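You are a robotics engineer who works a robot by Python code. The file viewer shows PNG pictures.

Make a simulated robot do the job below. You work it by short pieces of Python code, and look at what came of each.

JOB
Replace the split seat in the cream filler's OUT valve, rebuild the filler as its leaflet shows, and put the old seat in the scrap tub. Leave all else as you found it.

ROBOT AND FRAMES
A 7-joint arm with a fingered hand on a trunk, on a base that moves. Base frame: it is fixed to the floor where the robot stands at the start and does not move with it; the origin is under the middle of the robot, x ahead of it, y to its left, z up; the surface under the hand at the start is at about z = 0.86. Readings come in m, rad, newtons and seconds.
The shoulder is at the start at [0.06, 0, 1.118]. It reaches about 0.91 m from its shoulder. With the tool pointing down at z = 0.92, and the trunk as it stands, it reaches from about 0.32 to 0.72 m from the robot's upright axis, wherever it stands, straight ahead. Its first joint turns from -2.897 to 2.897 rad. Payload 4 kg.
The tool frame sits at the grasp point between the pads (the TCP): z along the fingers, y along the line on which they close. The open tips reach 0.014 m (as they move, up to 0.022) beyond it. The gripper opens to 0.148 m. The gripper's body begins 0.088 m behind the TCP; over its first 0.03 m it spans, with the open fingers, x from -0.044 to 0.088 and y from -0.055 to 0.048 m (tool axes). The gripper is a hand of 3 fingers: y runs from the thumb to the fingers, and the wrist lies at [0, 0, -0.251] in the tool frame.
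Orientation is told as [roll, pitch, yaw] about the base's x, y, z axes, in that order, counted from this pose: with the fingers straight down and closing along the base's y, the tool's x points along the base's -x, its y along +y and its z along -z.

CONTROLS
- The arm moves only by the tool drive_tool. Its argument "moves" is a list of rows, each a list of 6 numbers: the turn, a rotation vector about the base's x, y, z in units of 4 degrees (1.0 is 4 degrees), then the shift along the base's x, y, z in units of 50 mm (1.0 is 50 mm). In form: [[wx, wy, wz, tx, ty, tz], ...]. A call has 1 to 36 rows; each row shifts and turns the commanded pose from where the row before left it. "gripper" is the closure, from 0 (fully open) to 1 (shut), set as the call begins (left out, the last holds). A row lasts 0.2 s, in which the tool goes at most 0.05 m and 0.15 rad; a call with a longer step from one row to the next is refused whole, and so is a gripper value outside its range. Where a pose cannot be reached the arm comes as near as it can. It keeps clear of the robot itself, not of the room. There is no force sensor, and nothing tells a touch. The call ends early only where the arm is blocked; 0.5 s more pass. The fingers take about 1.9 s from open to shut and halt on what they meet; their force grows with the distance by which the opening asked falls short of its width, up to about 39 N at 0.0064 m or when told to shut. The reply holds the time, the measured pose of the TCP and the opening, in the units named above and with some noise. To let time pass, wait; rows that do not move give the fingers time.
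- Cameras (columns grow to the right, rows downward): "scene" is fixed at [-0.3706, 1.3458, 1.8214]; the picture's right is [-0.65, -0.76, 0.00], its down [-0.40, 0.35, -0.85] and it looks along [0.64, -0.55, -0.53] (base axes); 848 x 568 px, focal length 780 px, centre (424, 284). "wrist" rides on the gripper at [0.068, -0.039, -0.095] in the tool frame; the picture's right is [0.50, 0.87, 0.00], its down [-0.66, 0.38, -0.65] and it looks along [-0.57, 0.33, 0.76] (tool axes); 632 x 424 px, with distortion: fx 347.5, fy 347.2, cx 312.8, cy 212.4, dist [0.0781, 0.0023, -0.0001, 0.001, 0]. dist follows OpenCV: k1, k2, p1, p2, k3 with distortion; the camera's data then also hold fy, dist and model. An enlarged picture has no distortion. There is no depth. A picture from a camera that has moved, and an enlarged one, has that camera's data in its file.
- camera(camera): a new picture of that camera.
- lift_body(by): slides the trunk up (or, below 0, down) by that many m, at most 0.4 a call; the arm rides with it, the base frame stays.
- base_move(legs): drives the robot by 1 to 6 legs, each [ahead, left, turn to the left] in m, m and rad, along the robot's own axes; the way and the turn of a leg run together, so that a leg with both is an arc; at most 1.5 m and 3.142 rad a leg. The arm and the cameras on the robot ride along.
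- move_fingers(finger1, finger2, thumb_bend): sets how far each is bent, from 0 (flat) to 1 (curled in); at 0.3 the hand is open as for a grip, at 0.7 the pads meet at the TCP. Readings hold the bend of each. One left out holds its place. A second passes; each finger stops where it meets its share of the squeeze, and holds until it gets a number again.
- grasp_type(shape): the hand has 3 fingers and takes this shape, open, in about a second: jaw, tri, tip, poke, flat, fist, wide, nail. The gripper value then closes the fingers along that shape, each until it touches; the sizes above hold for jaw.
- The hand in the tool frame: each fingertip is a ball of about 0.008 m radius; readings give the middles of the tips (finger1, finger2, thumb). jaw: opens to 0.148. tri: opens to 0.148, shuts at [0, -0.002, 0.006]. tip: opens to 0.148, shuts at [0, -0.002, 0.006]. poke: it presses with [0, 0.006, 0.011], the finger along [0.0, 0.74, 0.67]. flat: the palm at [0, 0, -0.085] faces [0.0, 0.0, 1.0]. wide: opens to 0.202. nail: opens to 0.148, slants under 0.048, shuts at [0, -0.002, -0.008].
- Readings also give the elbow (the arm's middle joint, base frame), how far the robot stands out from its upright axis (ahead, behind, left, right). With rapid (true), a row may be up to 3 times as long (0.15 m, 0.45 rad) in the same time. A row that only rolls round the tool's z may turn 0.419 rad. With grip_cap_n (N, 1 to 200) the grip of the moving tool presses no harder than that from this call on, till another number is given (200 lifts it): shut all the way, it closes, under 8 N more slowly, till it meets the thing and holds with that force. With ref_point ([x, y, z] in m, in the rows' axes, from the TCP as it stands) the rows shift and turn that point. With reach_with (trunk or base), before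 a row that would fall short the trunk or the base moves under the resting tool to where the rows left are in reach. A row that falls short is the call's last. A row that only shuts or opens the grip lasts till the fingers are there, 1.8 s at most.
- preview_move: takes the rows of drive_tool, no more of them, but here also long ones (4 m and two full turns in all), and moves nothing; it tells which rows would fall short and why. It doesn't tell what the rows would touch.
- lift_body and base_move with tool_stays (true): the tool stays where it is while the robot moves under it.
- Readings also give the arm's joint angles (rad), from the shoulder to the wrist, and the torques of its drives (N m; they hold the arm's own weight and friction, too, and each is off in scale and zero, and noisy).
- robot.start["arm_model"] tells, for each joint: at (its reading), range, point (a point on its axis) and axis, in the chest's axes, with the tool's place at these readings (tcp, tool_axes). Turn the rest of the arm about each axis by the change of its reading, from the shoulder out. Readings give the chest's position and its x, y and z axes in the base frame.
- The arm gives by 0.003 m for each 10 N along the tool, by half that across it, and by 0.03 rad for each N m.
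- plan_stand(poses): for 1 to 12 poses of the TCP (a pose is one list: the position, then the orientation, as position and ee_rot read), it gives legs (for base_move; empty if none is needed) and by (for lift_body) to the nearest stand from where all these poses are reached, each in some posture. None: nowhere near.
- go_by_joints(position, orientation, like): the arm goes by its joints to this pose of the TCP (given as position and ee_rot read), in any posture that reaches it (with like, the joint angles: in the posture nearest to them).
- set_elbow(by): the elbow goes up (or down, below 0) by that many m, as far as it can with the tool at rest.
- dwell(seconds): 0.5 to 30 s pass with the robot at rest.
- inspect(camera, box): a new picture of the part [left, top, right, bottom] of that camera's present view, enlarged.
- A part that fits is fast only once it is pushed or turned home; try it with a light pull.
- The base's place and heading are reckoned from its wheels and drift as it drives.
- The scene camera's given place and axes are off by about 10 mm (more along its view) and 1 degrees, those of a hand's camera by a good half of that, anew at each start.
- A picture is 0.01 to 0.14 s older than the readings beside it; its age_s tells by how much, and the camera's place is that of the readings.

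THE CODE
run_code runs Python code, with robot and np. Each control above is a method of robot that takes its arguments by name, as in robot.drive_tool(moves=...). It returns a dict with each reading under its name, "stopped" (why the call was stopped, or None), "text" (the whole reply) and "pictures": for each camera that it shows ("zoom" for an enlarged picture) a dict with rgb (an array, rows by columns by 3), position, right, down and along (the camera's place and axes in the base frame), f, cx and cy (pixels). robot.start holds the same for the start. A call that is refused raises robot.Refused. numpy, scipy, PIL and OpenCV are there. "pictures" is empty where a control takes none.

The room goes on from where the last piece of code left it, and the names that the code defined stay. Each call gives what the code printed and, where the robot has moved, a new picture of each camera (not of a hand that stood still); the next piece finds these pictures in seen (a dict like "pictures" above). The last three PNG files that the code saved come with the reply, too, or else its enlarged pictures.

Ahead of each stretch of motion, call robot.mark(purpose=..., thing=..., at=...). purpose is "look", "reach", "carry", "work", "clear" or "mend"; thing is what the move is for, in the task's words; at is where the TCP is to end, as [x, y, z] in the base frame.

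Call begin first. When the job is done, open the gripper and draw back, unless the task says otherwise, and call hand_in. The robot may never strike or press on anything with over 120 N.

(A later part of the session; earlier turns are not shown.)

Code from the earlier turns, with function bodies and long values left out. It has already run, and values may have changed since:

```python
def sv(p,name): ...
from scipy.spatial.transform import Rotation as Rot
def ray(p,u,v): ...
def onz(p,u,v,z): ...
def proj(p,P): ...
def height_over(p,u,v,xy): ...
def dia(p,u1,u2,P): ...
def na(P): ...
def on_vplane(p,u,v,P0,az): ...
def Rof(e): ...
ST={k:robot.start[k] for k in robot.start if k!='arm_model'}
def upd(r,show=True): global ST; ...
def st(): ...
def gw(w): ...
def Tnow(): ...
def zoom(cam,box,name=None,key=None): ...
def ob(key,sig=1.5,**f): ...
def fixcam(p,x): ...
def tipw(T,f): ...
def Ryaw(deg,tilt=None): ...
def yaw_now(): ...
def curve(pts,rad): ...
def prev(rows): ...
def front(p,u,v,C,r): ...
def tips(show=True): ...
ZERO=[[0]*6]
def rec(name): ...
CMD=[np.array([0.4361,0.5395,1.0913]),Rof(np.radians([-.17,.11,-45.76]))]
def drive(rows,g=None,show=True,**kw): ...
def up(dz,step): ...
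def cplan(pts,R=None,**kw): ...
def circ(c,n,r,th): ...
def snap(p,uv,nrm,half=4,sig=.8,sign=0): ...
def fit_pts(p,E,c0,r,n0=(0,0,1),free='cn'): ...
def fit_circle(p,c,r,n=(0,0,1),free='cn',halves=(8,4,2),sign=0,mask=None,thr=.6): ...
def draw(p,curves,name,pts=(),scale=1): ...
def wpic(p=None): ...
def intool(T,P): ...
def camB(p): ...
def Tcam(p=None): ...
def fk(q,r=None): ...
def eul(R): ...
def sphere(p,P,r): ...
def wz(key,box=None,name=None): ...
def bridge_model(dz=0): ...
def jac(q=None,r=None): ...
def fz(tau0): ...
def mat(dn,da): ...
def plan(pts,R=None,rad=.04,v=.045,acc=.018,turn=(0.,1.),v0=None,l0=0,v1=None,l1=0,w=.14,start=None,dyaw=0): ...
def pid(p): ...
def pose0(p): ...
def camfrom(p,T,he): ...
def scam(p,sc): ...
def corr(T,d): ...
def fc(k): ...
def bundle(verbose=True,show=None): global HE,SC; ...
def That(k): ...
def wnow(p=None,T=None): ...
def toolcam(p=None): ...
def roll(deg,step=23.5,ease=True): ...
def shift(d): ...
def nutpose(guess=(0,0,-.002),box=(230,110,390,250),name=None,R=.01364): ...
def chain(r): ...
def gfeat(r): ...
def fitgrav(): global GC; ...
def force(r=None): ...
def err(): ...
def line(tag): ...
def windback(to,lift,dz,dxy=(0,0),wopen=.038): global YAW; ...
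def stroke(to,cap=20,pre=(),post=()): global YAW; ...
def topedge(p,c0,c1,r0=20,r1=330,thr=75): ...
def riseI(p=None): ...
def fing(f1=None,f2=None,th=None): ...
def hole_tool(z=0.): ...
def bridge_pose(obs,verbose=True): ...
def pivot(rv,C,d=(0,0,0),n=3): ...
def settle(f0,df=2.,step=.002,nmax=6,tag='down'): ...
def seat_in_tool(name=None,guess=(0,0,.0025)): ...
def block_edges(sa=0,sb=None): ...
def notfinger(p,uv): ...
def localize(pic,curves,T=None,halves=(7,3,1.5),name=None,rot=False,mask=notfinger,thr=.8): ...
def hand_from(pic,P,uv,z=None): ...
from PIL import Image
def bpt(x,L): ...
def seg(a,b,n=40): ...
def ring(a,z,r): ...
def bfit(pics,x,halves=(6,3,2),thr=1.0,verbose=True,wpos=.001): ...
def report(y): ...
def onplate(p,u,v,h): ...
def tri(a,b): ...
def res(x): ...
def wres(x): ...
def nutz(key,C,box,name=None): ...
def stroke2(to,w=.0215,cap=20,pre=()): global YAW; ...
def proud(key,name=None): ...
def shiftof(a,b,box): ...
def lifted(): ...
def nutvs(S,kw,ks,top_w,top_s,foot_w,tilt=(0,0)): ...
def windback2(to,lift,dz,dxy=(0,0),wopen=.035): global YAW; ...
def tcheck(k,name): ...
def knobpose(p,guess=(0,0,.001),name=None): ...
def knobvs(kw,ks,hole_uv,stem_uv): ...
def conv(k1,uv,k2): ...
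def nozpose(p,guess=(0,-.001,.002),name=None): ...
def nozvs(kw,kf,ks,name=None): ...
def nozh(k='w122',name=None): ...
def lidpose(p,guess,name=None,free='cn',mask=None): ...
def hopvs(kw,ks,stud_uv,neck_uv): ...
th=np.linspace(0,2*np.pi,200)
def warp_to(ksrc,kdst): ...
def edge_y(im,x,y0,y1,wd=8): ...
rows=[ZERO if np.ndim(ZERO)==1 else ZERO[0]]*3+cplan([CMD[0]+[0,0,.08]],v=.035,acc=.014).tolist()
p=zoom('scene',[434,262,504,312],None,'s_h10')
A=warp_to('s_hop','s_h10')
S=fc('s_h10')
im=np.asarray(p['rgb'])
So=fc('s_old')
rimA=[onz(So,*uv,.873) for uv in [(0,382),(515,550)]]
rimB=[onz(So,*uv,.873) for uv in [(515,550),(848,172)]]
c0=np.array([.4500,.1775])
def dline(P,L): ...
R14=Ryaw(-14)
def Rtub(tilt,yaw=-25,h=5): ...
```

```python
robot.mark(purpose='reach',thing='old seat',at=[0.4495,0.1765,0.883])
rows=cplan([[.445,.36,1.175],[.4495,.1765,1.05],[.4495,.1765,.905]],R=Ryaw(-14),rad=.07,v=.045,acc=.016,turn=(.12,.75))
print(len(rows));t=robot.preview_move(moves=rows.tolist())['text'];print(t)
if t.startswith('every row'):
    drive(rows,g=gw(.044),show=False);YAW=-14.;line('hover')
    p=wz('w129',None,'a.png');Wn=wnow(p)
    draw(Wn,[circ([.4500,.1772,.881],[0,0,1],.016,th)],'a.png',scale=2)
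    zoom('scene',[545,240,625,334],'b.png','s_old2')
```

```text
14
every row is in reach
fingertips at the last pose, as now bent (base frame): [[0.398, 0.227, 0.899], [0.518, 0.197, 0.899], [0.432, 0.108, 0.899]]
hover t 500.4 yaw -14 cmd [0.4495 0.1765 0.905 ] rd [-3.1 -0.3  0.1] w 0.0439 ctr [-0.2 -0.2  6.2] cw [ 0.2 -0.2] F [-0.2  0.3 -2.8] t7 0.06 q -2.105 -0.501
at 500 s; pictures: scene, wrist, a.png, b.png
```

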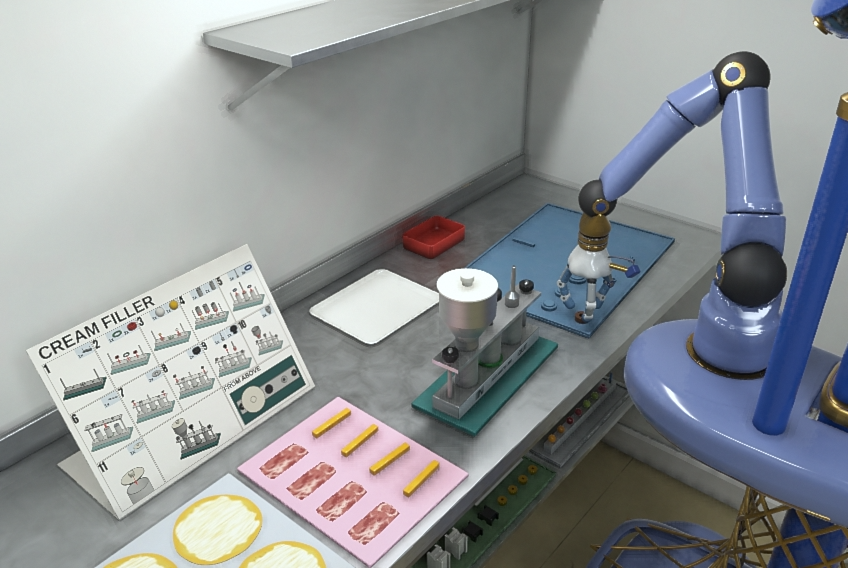

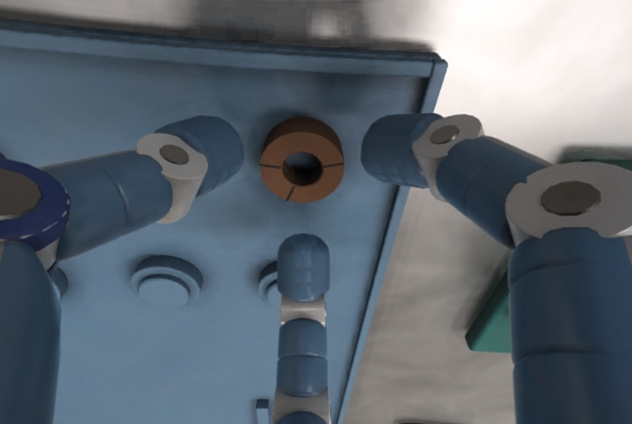

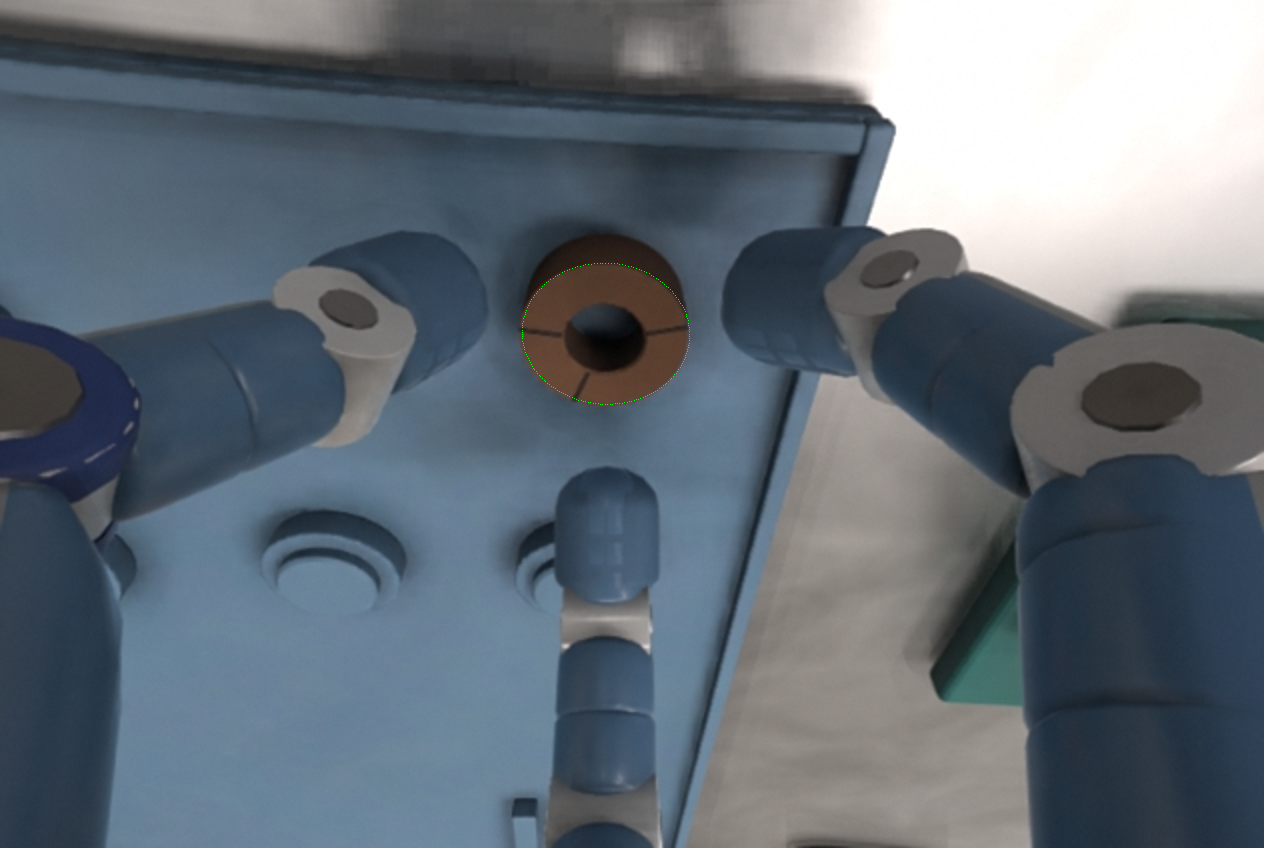

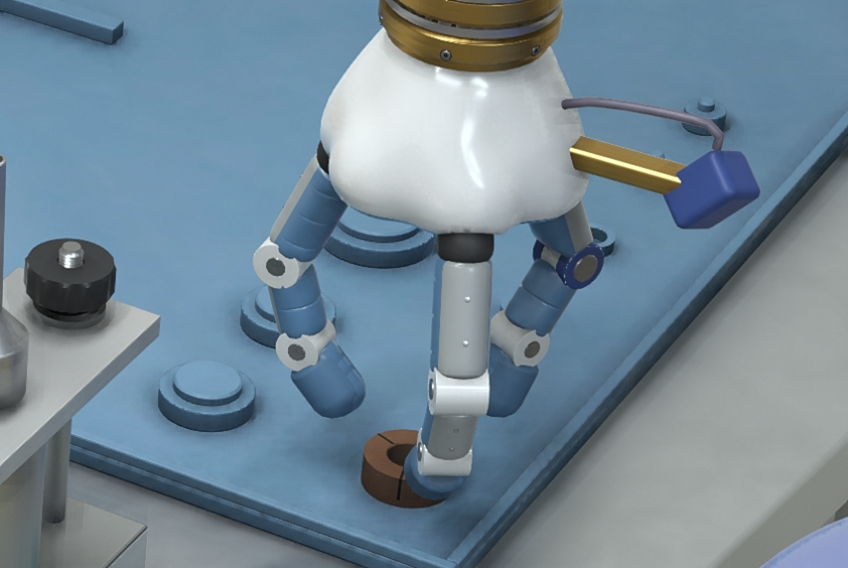

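```python
Z0=[0,0,0,0,0,0]
drive(cplan([[.4515,.177,.883]],v=.012,acc=.008),show=False);line('down')
drive([Z0]*3,g=gw(.026),grip_cap_n=15,show=False);line('grip');print(ST['fingertips'],ST['bend'])
zoom('scene',[545,250,625,334],'b.png','s_old3')
```

```text
down t 501.2 yaw -14 cmd [0.4515 0.177  0.883 ] rd [-1.5 -0.1 -0.5] w 0.0439 ctr [-0.2 -0.2  6.2] cw [ 0.2 -0.3] F [-0.5  0.3 -0.4] t7 0.03 q -2.192 -0.428 
grip t 502.8 yaw -14 cmd [0.4515 0.177  0.883 ] rd [-1.6  0.  -0.6] w 0.0296 ctr [0.3 0.3 5.2] cw [-0.2  0.3] F [-0.3  0.5 -1.9] t7 0.0 q -2.192 -0.424 
[[0.0176, 0.0115, 0.0049], [-0.018, 0.0097, 0.0048], [-0.0007, -0.0203, 0.0059]] [0.63, 0.64, 0.62]
at 503 s; pictures: scene, wrist, b.png
```

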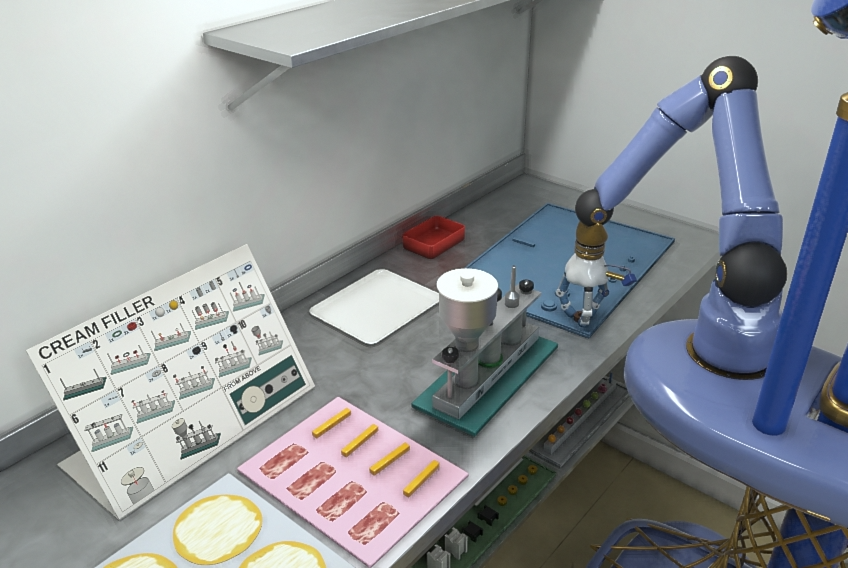

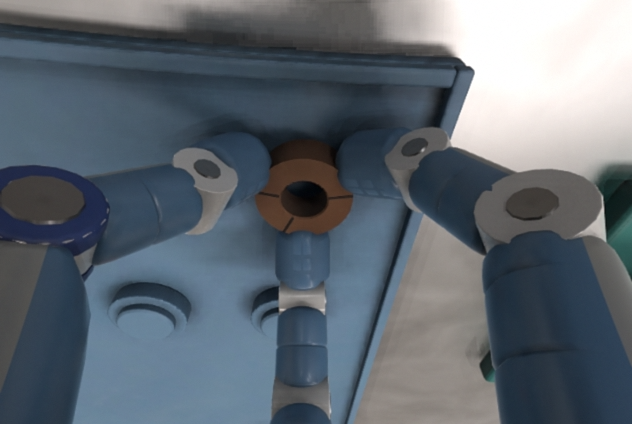

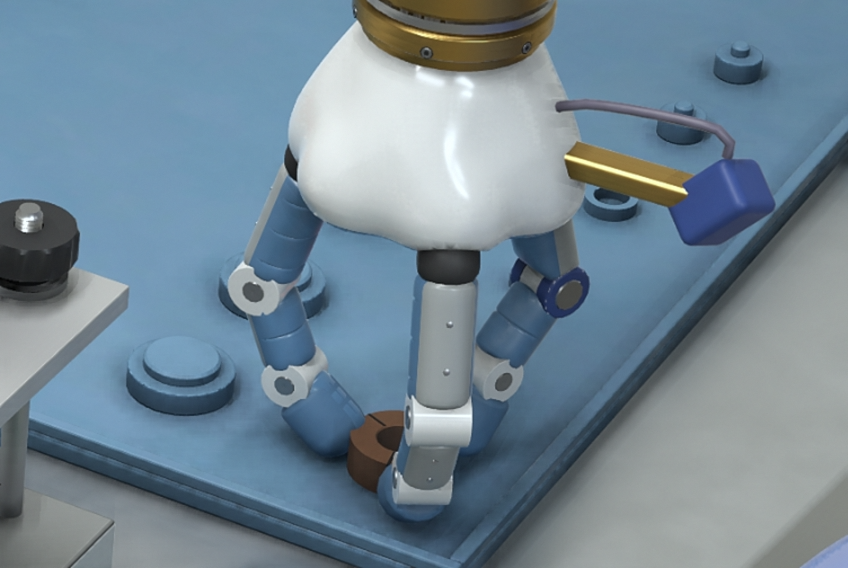

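```python
S=fc('s_old3');T0=Tnow()
def onplane(S,uv,P0,n):
    o,d=ray(S,*uv);return o+d*np.dot(P0-o,n)/np.dot(d,n)
e=np.array([-.866,.5,0]);nrm=T0[1]@np.array([.5,.866,0])
J=[]
for uv in [(284,385),(253,291),(305,175)]:
    P=onplane(S,uv,T0[0]+nrm*.008,nrm);q=T0[1].T@(P-T0[0]);J.append((q@e,q[2]));print(q,J[-1])
prof=np.array([(.021,.005)]+J)
def handpts(dr=0.):
    out=[]
    for e_ in ([.866,.5,0],[-.866,.5,0],[0,-1,0]):
        e_=np.array(e_)
        for i in range(len(prof)-1):
            for s_ in np.linspace(0,1,8):
                r_,z_=prof[i]*(1-s_)+prof[i+1]*s_;w_=np.clip((z_+.09)/.095,0,1)
                out.append(e_*(r_+dr*w_)+[0,0,z_])
    return np.array(out)
rimc=np.array([[.8645,.2365],[.9585,.249],[.973,.118],[.880,.103]])
rim=np.vstack([np.linspace(rimc[i],rimc[(i+1)%4],60) for i in range(4)])
wall=np.vstack([np.c_[rim,np.full(len(rim),z)] for z in np.linspace(.866,.903,10)])
from scipy.spatial import cKDTree
KT=cKDTree(wall)
for yaw in (-25,):
  for tilt in (33,36):
    for P in ([.922,.177,.905],[.926,.177,.895],[.930,.177,.890],[.930,.177,.885],[.934,.177,.890]):
        R=Rtub(tilt,yaw,6);H=handpts(.007)@R.T+P
        cam=R@np.array([.068,-.039,-.095])+P
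        print(tilt,P,'wall',(KT.query(H)[0].min()-.0105).round(4),'floor',(H[:,2].min()-.01-.867).round(4),'cam',cam.round(3))
```

```text
[-0.0306  0.0269 -0.0111] (np.float64(0.03991475618430788), np.float64(-0.011061426754879632))
[-0.0421  0.0335 -0.0419] (np.float64(0.05318258068219275), np.float64(-0.04186805738345405))
[-0.0306  0.0269 -0.0887] (np.float64(0.039989082592022974), np.float64(-0.08870046866376147))
33 [0.922, 0.177, 0.905] wall 0.0059 floor 0.016 cam [0.805 0.166 0.942]
33 [0.926, 0.177, 0.895] wall 0.0019 floor 0.006 cam [0.809 0.166 0.932]
33 [0.93, 0.177, 0.89] wall -0.0012 floor 0.001 cam [0.813 0.166 0.927]
33 [0.93, 0.177, 0.885] wall -0.0025 floor -0.004 cam [0.813 0.166 0.922]
33 [0.934, 0.177, 0.89] wall -0.0051 floor 0.001 cam [0.817 0.166 0.927]
36 [0.922, 0.177, 0.905] wall 0.0042 floor 0.0155 cam [0.803 0.166 0.936]
36 [0.926, 0.177, 0.895] wall -0.0002 floor 0.0055 cam [0.807 0.166 0.926]
36 [0.93, 0.177, 0.89] wall -0.0003 floor 0.0005 cam [0.811 0.166 0.921]
36 [0.93, 0.177, 0.885] wall -0.0023 floor -0.0045 cam [0.811 0.166 0.916]
36 [0.934, 0.177, 0.89] wall -0.0039 floor 0.0005 cam [0.815 0.166 0.921]
at 503 s; pictures: none, as the robot has not moved
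```

```python
R=Rtub(34,-25,6)
best=max(((KT.query(handpts(.007)@R.T+[x,y,.904])[0].min()-.0105,x,y) for x in np.arange(.912,.932,.002) for y in np.arange(.170,.186,.002)));print(best)
PT_=np.array([best[1],best[2],.904])
robot.mark(purpose='carry',thing='old seat into the scrap tub',at=PT_.tolist())
rows=cplan([[.4515,.177,.96],[.70,.177,.985],[PT_[0]-.004,PT_[1],.975],[PT_[0]-.001,PT_[1],.935]],R=R,rad=.05,v=.045,acc=.014,turn=(.15,.85),v0=.015,l0=.015)
t=robot.preview_move(moves=np.vstack([rows,[[0,0,0,.001/.05,0,-.031/.05]]]).tolist())['text'];print(len(rows),t)
if t.startswith('every row'):
    drive(rows,show=False);YAW=-25.;line('tub');print(ST['ee_rot'])
    S=zoom('scene',[390,175,490,265],'a.png','s_tub2')
    Wn=wnow(wz('w130'));draw(Wn,[np.c_[rim,np.full(len(rim),.903)]],'b.png',scale=2)
```

```text
(np.float64(0.007828754129606647), np.float64(0.926), np.float64(0.18200000000000002))
16 every row is in reach
fingertips at the last pose, as now bent (base frame): [[0.919, 0.201, 0.894], [0.946, 0.184, 0.911], [0.922, 0.165, 0.894]]
tub t 506.5 yaw -25 cmd [0.925 0.182 0.935] rd [-0.9 -0.2 -1.5] w 0.0295 ctr [-0.   0.1  5.5] cw [3.1 0.4] F [-1.8  0.3 -2.1] t7 0.02 q -2.1 -0.827 
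[0.341, -0.501, -0.524]
at 506 s; pictures: scene, wrist, a.png, b.png
```

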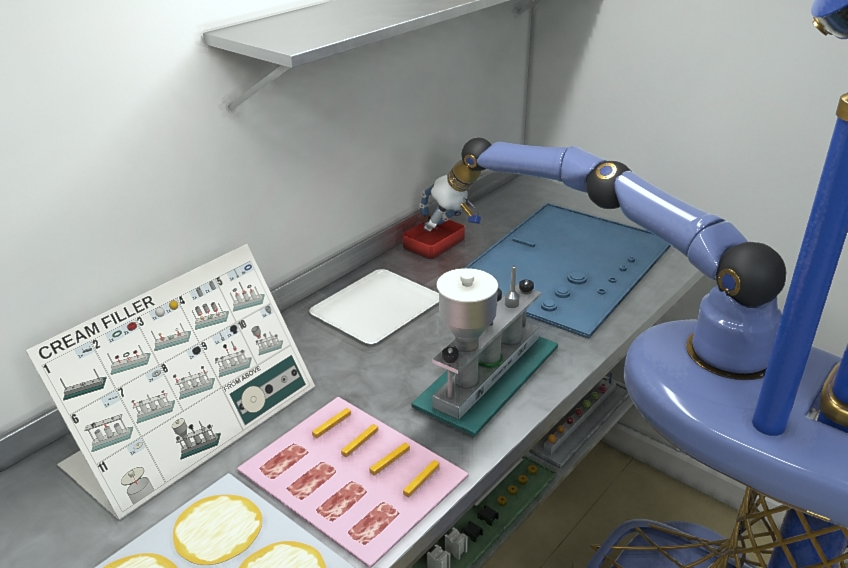

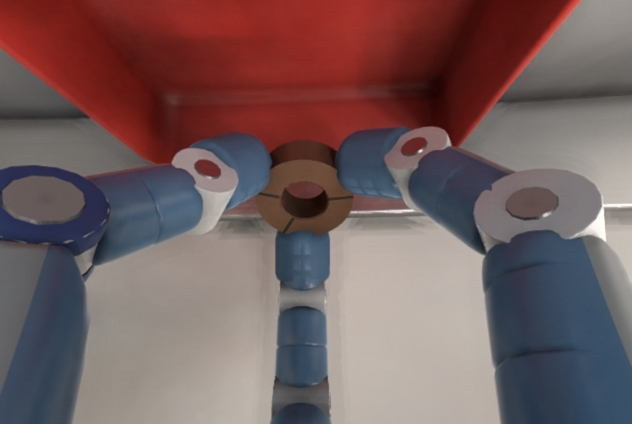

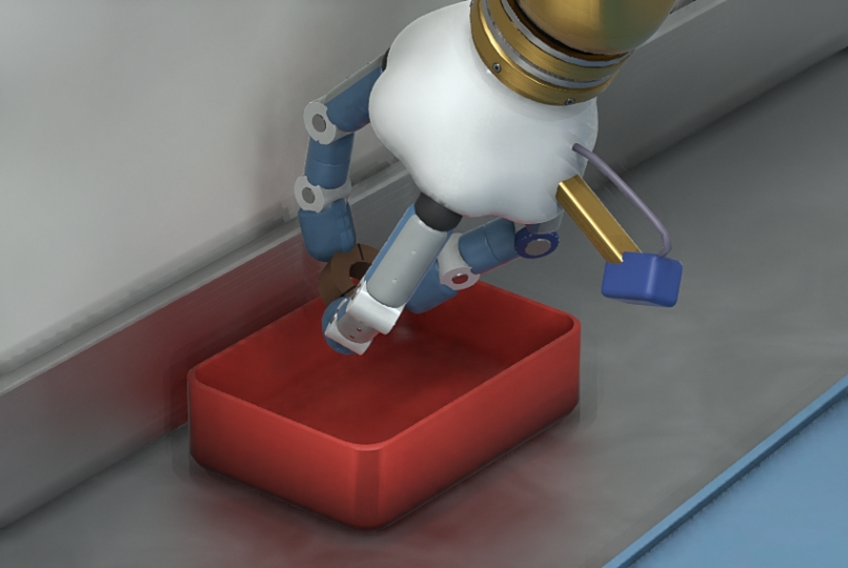

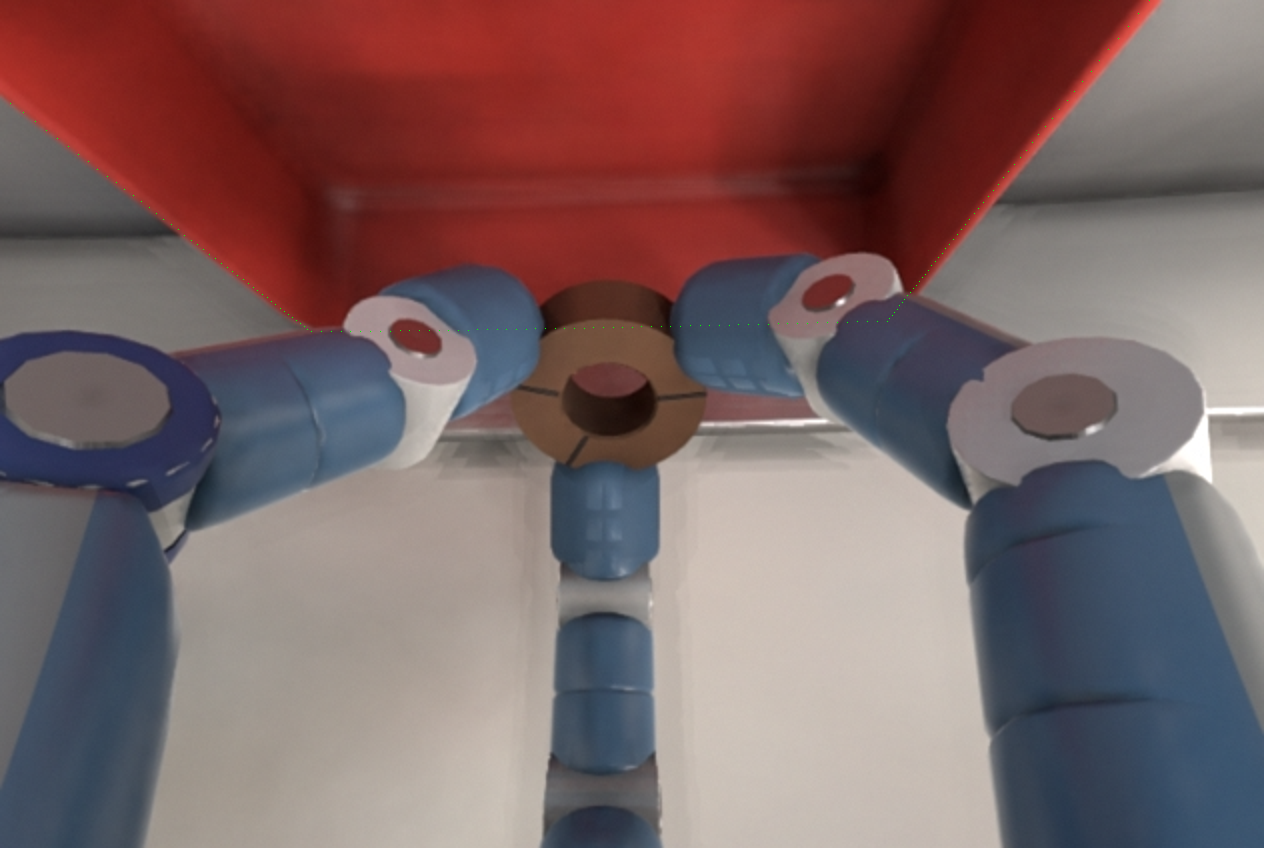

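```python
drive(cplan([[.9255,.182,.9055]],v=.014,acc=.008),show=False);line('low')
robot.mark(purpose='clear',thing='old seat',at=[.9255,.182,.9055])
drive([Z0]*3,g=gw(.047),show=False);line('open')
zoom('scene',[390,185,480,265],'a.png','s_tub3')
```

```text
low t 507.6 yaw -25 cmd [0.9255 0.182  0.9055] rd [-1.  -1.8  0.6] w 0.0295 ctr [-0.   0.1  5.5] cw [3.1 0.4] F [-1.8  0.2 -2. ] t7 0.06 q -2.108 -0.824 
open t 509.2 yaw -25 cmd [0.9255 0.182  0.9055] rd [-1.  -1.8  1.1] w 0.0479 ctr [ 0.5 -0.4  5.3] cw [2.5 0.2] F [-1.8 -0.  -1.4] t7 0.02 q -2.108 -0.824
at 509 s; pictures: scene, wrist, a.png
```

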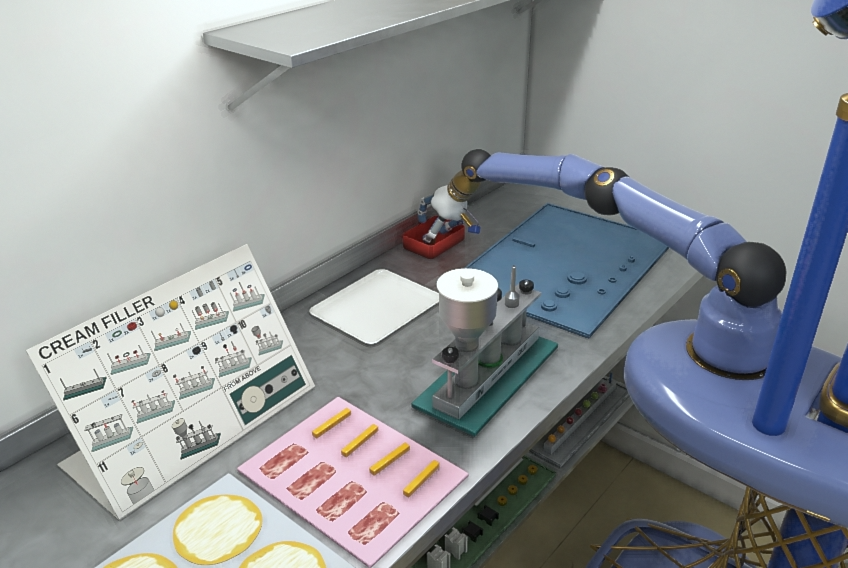

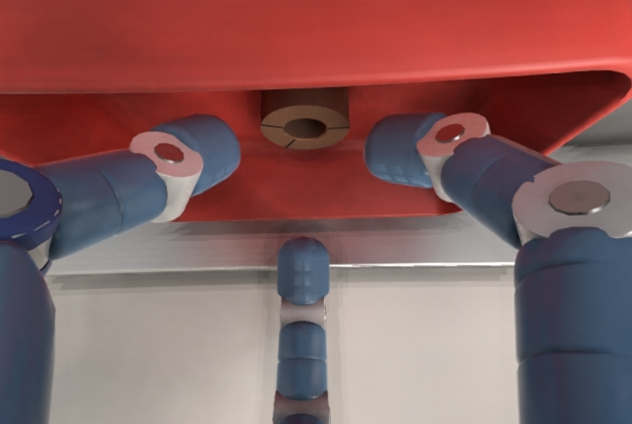

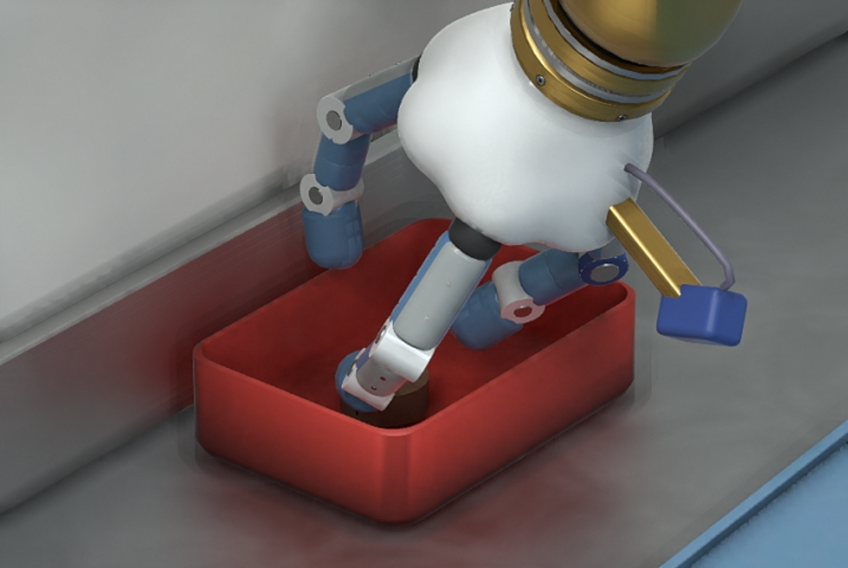

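```python
robot.mark(purpose='clear',thing='scrap tub',at=[.62,.13,1.12])
drive(cplan([[.921,.182,.945],[.895,.180,.99]],rad=.03,v=.035,acc=.016),show=False)
rows=cplan([[.62,.13,1.12]],R=Ryaw(-14),v=.045,acc=.016)
t=robot.preview_move(moves=rows.tolist())['text'];print(t)
if t.startswith('every row'):
    drive(rows,g=0,show=False);YAW=-14.;line('end')
p=zoom('scene',[400,255,580,440],None,'s_fin')
A=warp_to('s_fill','s_fin');Image.fromarray(np.hstack([A[:,130:720],np.asarray(p['rgb']).astype(np.uint8)[:,130:720]])).save('a.png')
zoom('scene',[395,205,475,265],'b.png','s_tub4')
zoom('scene',[460,195,690,345],'c.png','s_mat9')
```

```text
every row is in reach
fingertips at the last pose, as now bent (base frame): [[0.597, 0.153, 1.114], [0.65, 0.139, 1.115], [0.612, 0.1, 1.114]]
end t 512.6 yaw -14 cmd [0.62 0.13 1.12] rd [-2.5  0.8 -2.1] w 0.1477 ctr [-0.2 -0.1  5.6] cw [ 0.2 -0.1] F [0.3 0.2 0. ] t7 -0.01 q -1.812 -0.862
at 513 s; pictures: scene, wrist, a.png, b.png, c.png
```

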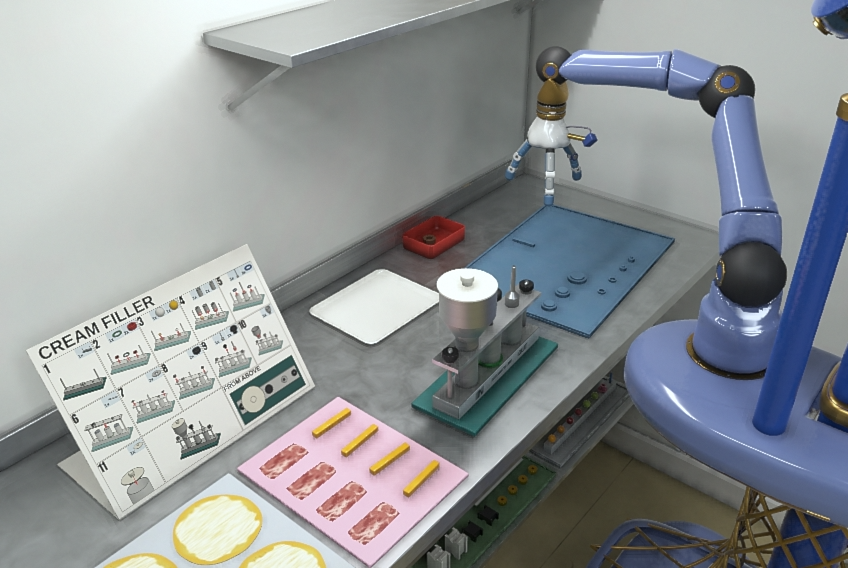

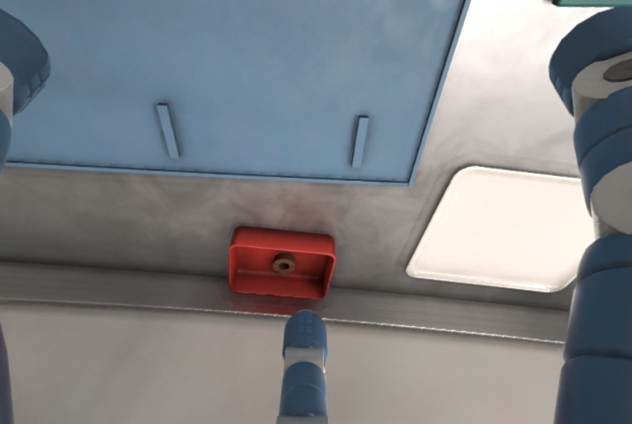

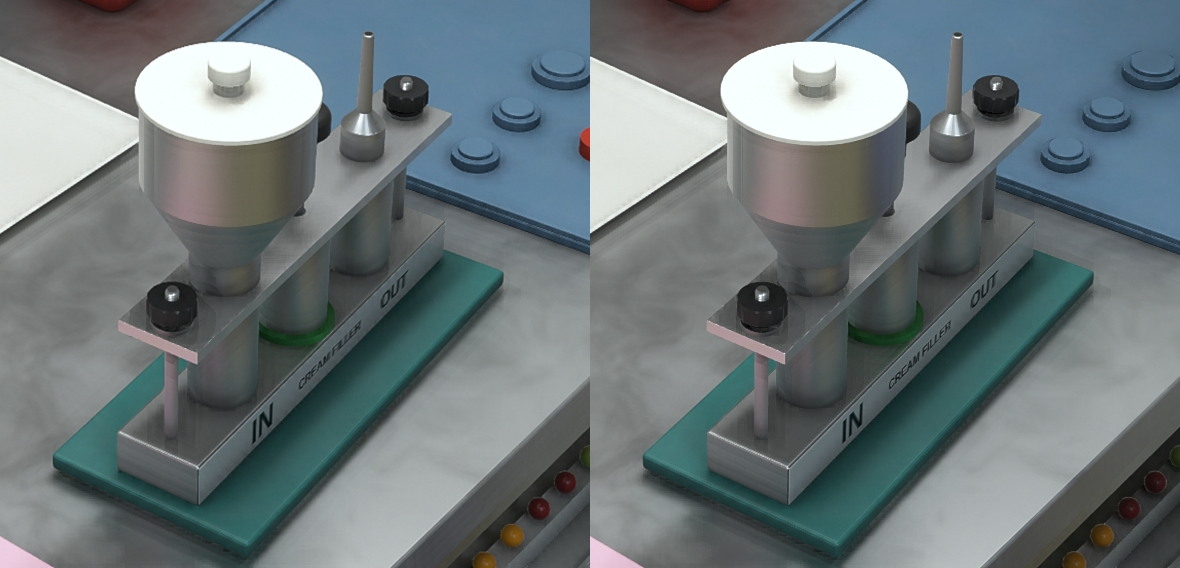

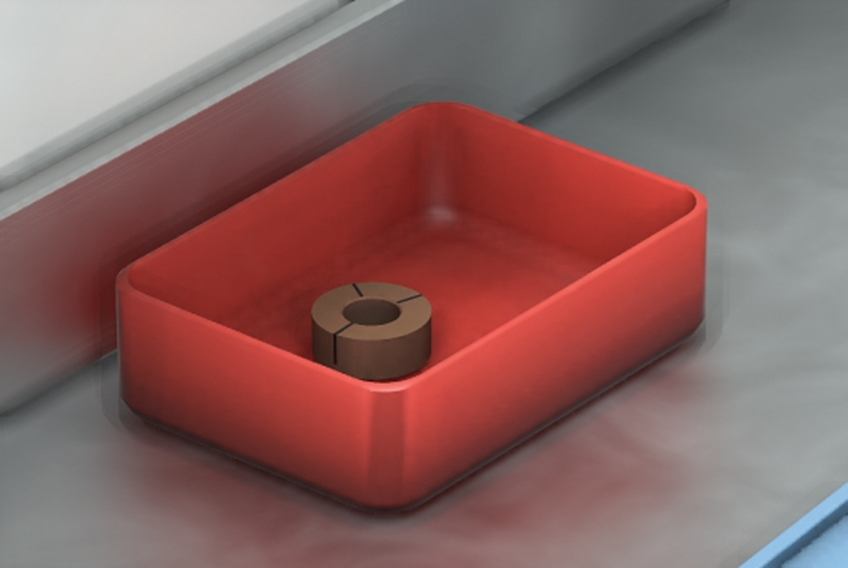

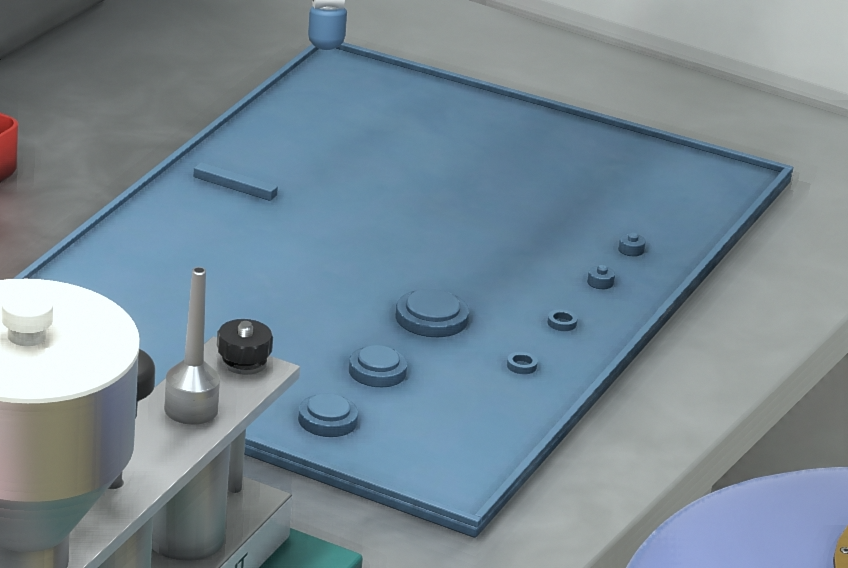

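```python
a0=np.asarray(robot.start['pictures']['scene']['rgb']).astype(np.uint8);a1=np.asarray(robot.camera(camera='scene')['pictures']['scene']['rgb']).astype(np.uint8)
d=np.abs(a0.astype(float)-a1*(np.median(a0)/np.median(a1))).max(2)
Image.fromarray(np.vstack([a0,np.repeat(np.clip(d*4,0,255)[...,None],3,2).astype(np.uint8)])).save('a.png')
p=zoom('scene',[495,258,550,318],None,'s_fo');A=warp_to('s_out','s_fo')
Image.fromarray(np.hstack([A[:,150:700],np.asarray(p['rgb']).astype(np.uint8)[:,150:700]])).save('b.png')
```

```text
at 513 s; pictures: a.png, b.png
```

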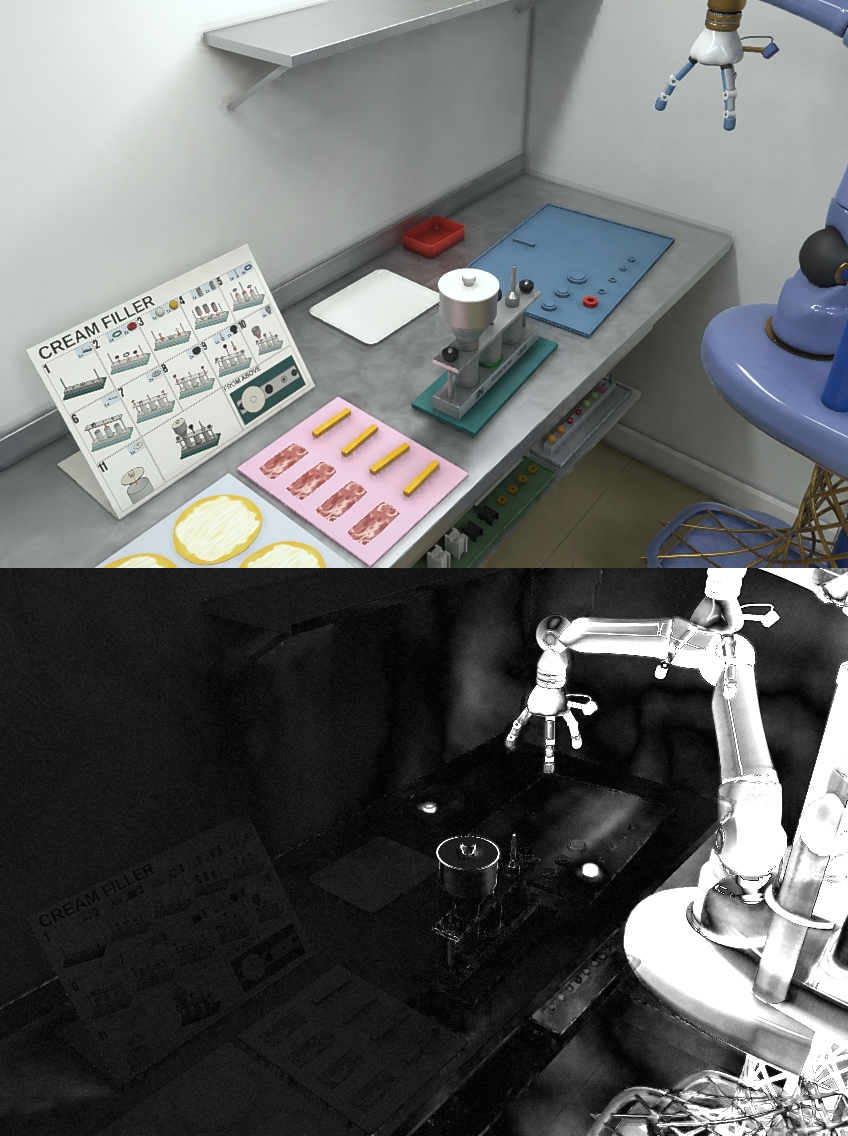

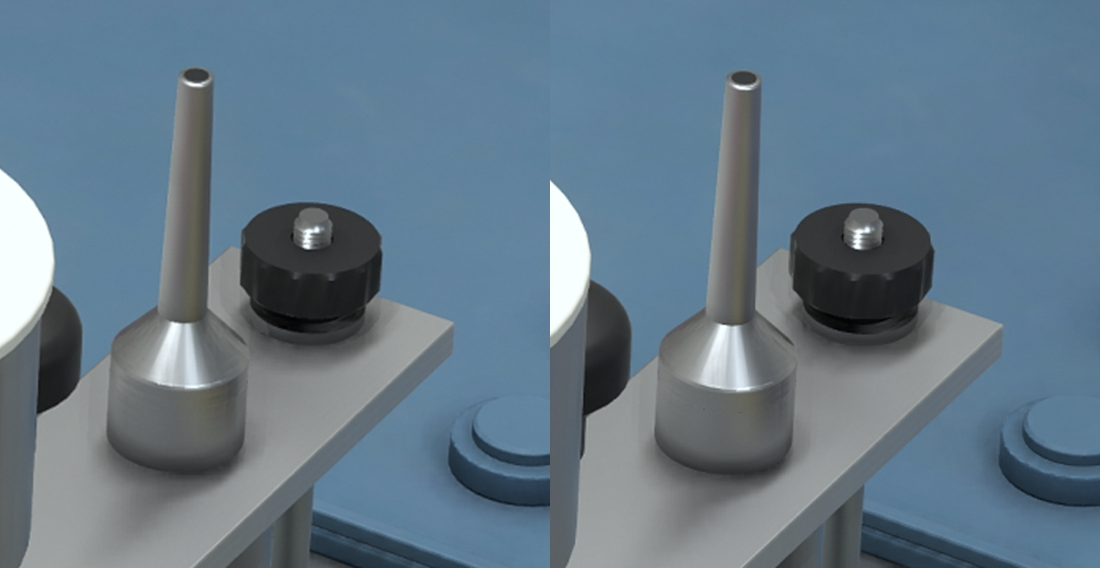

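Request:
hand_in()

```text
Handed in.
```

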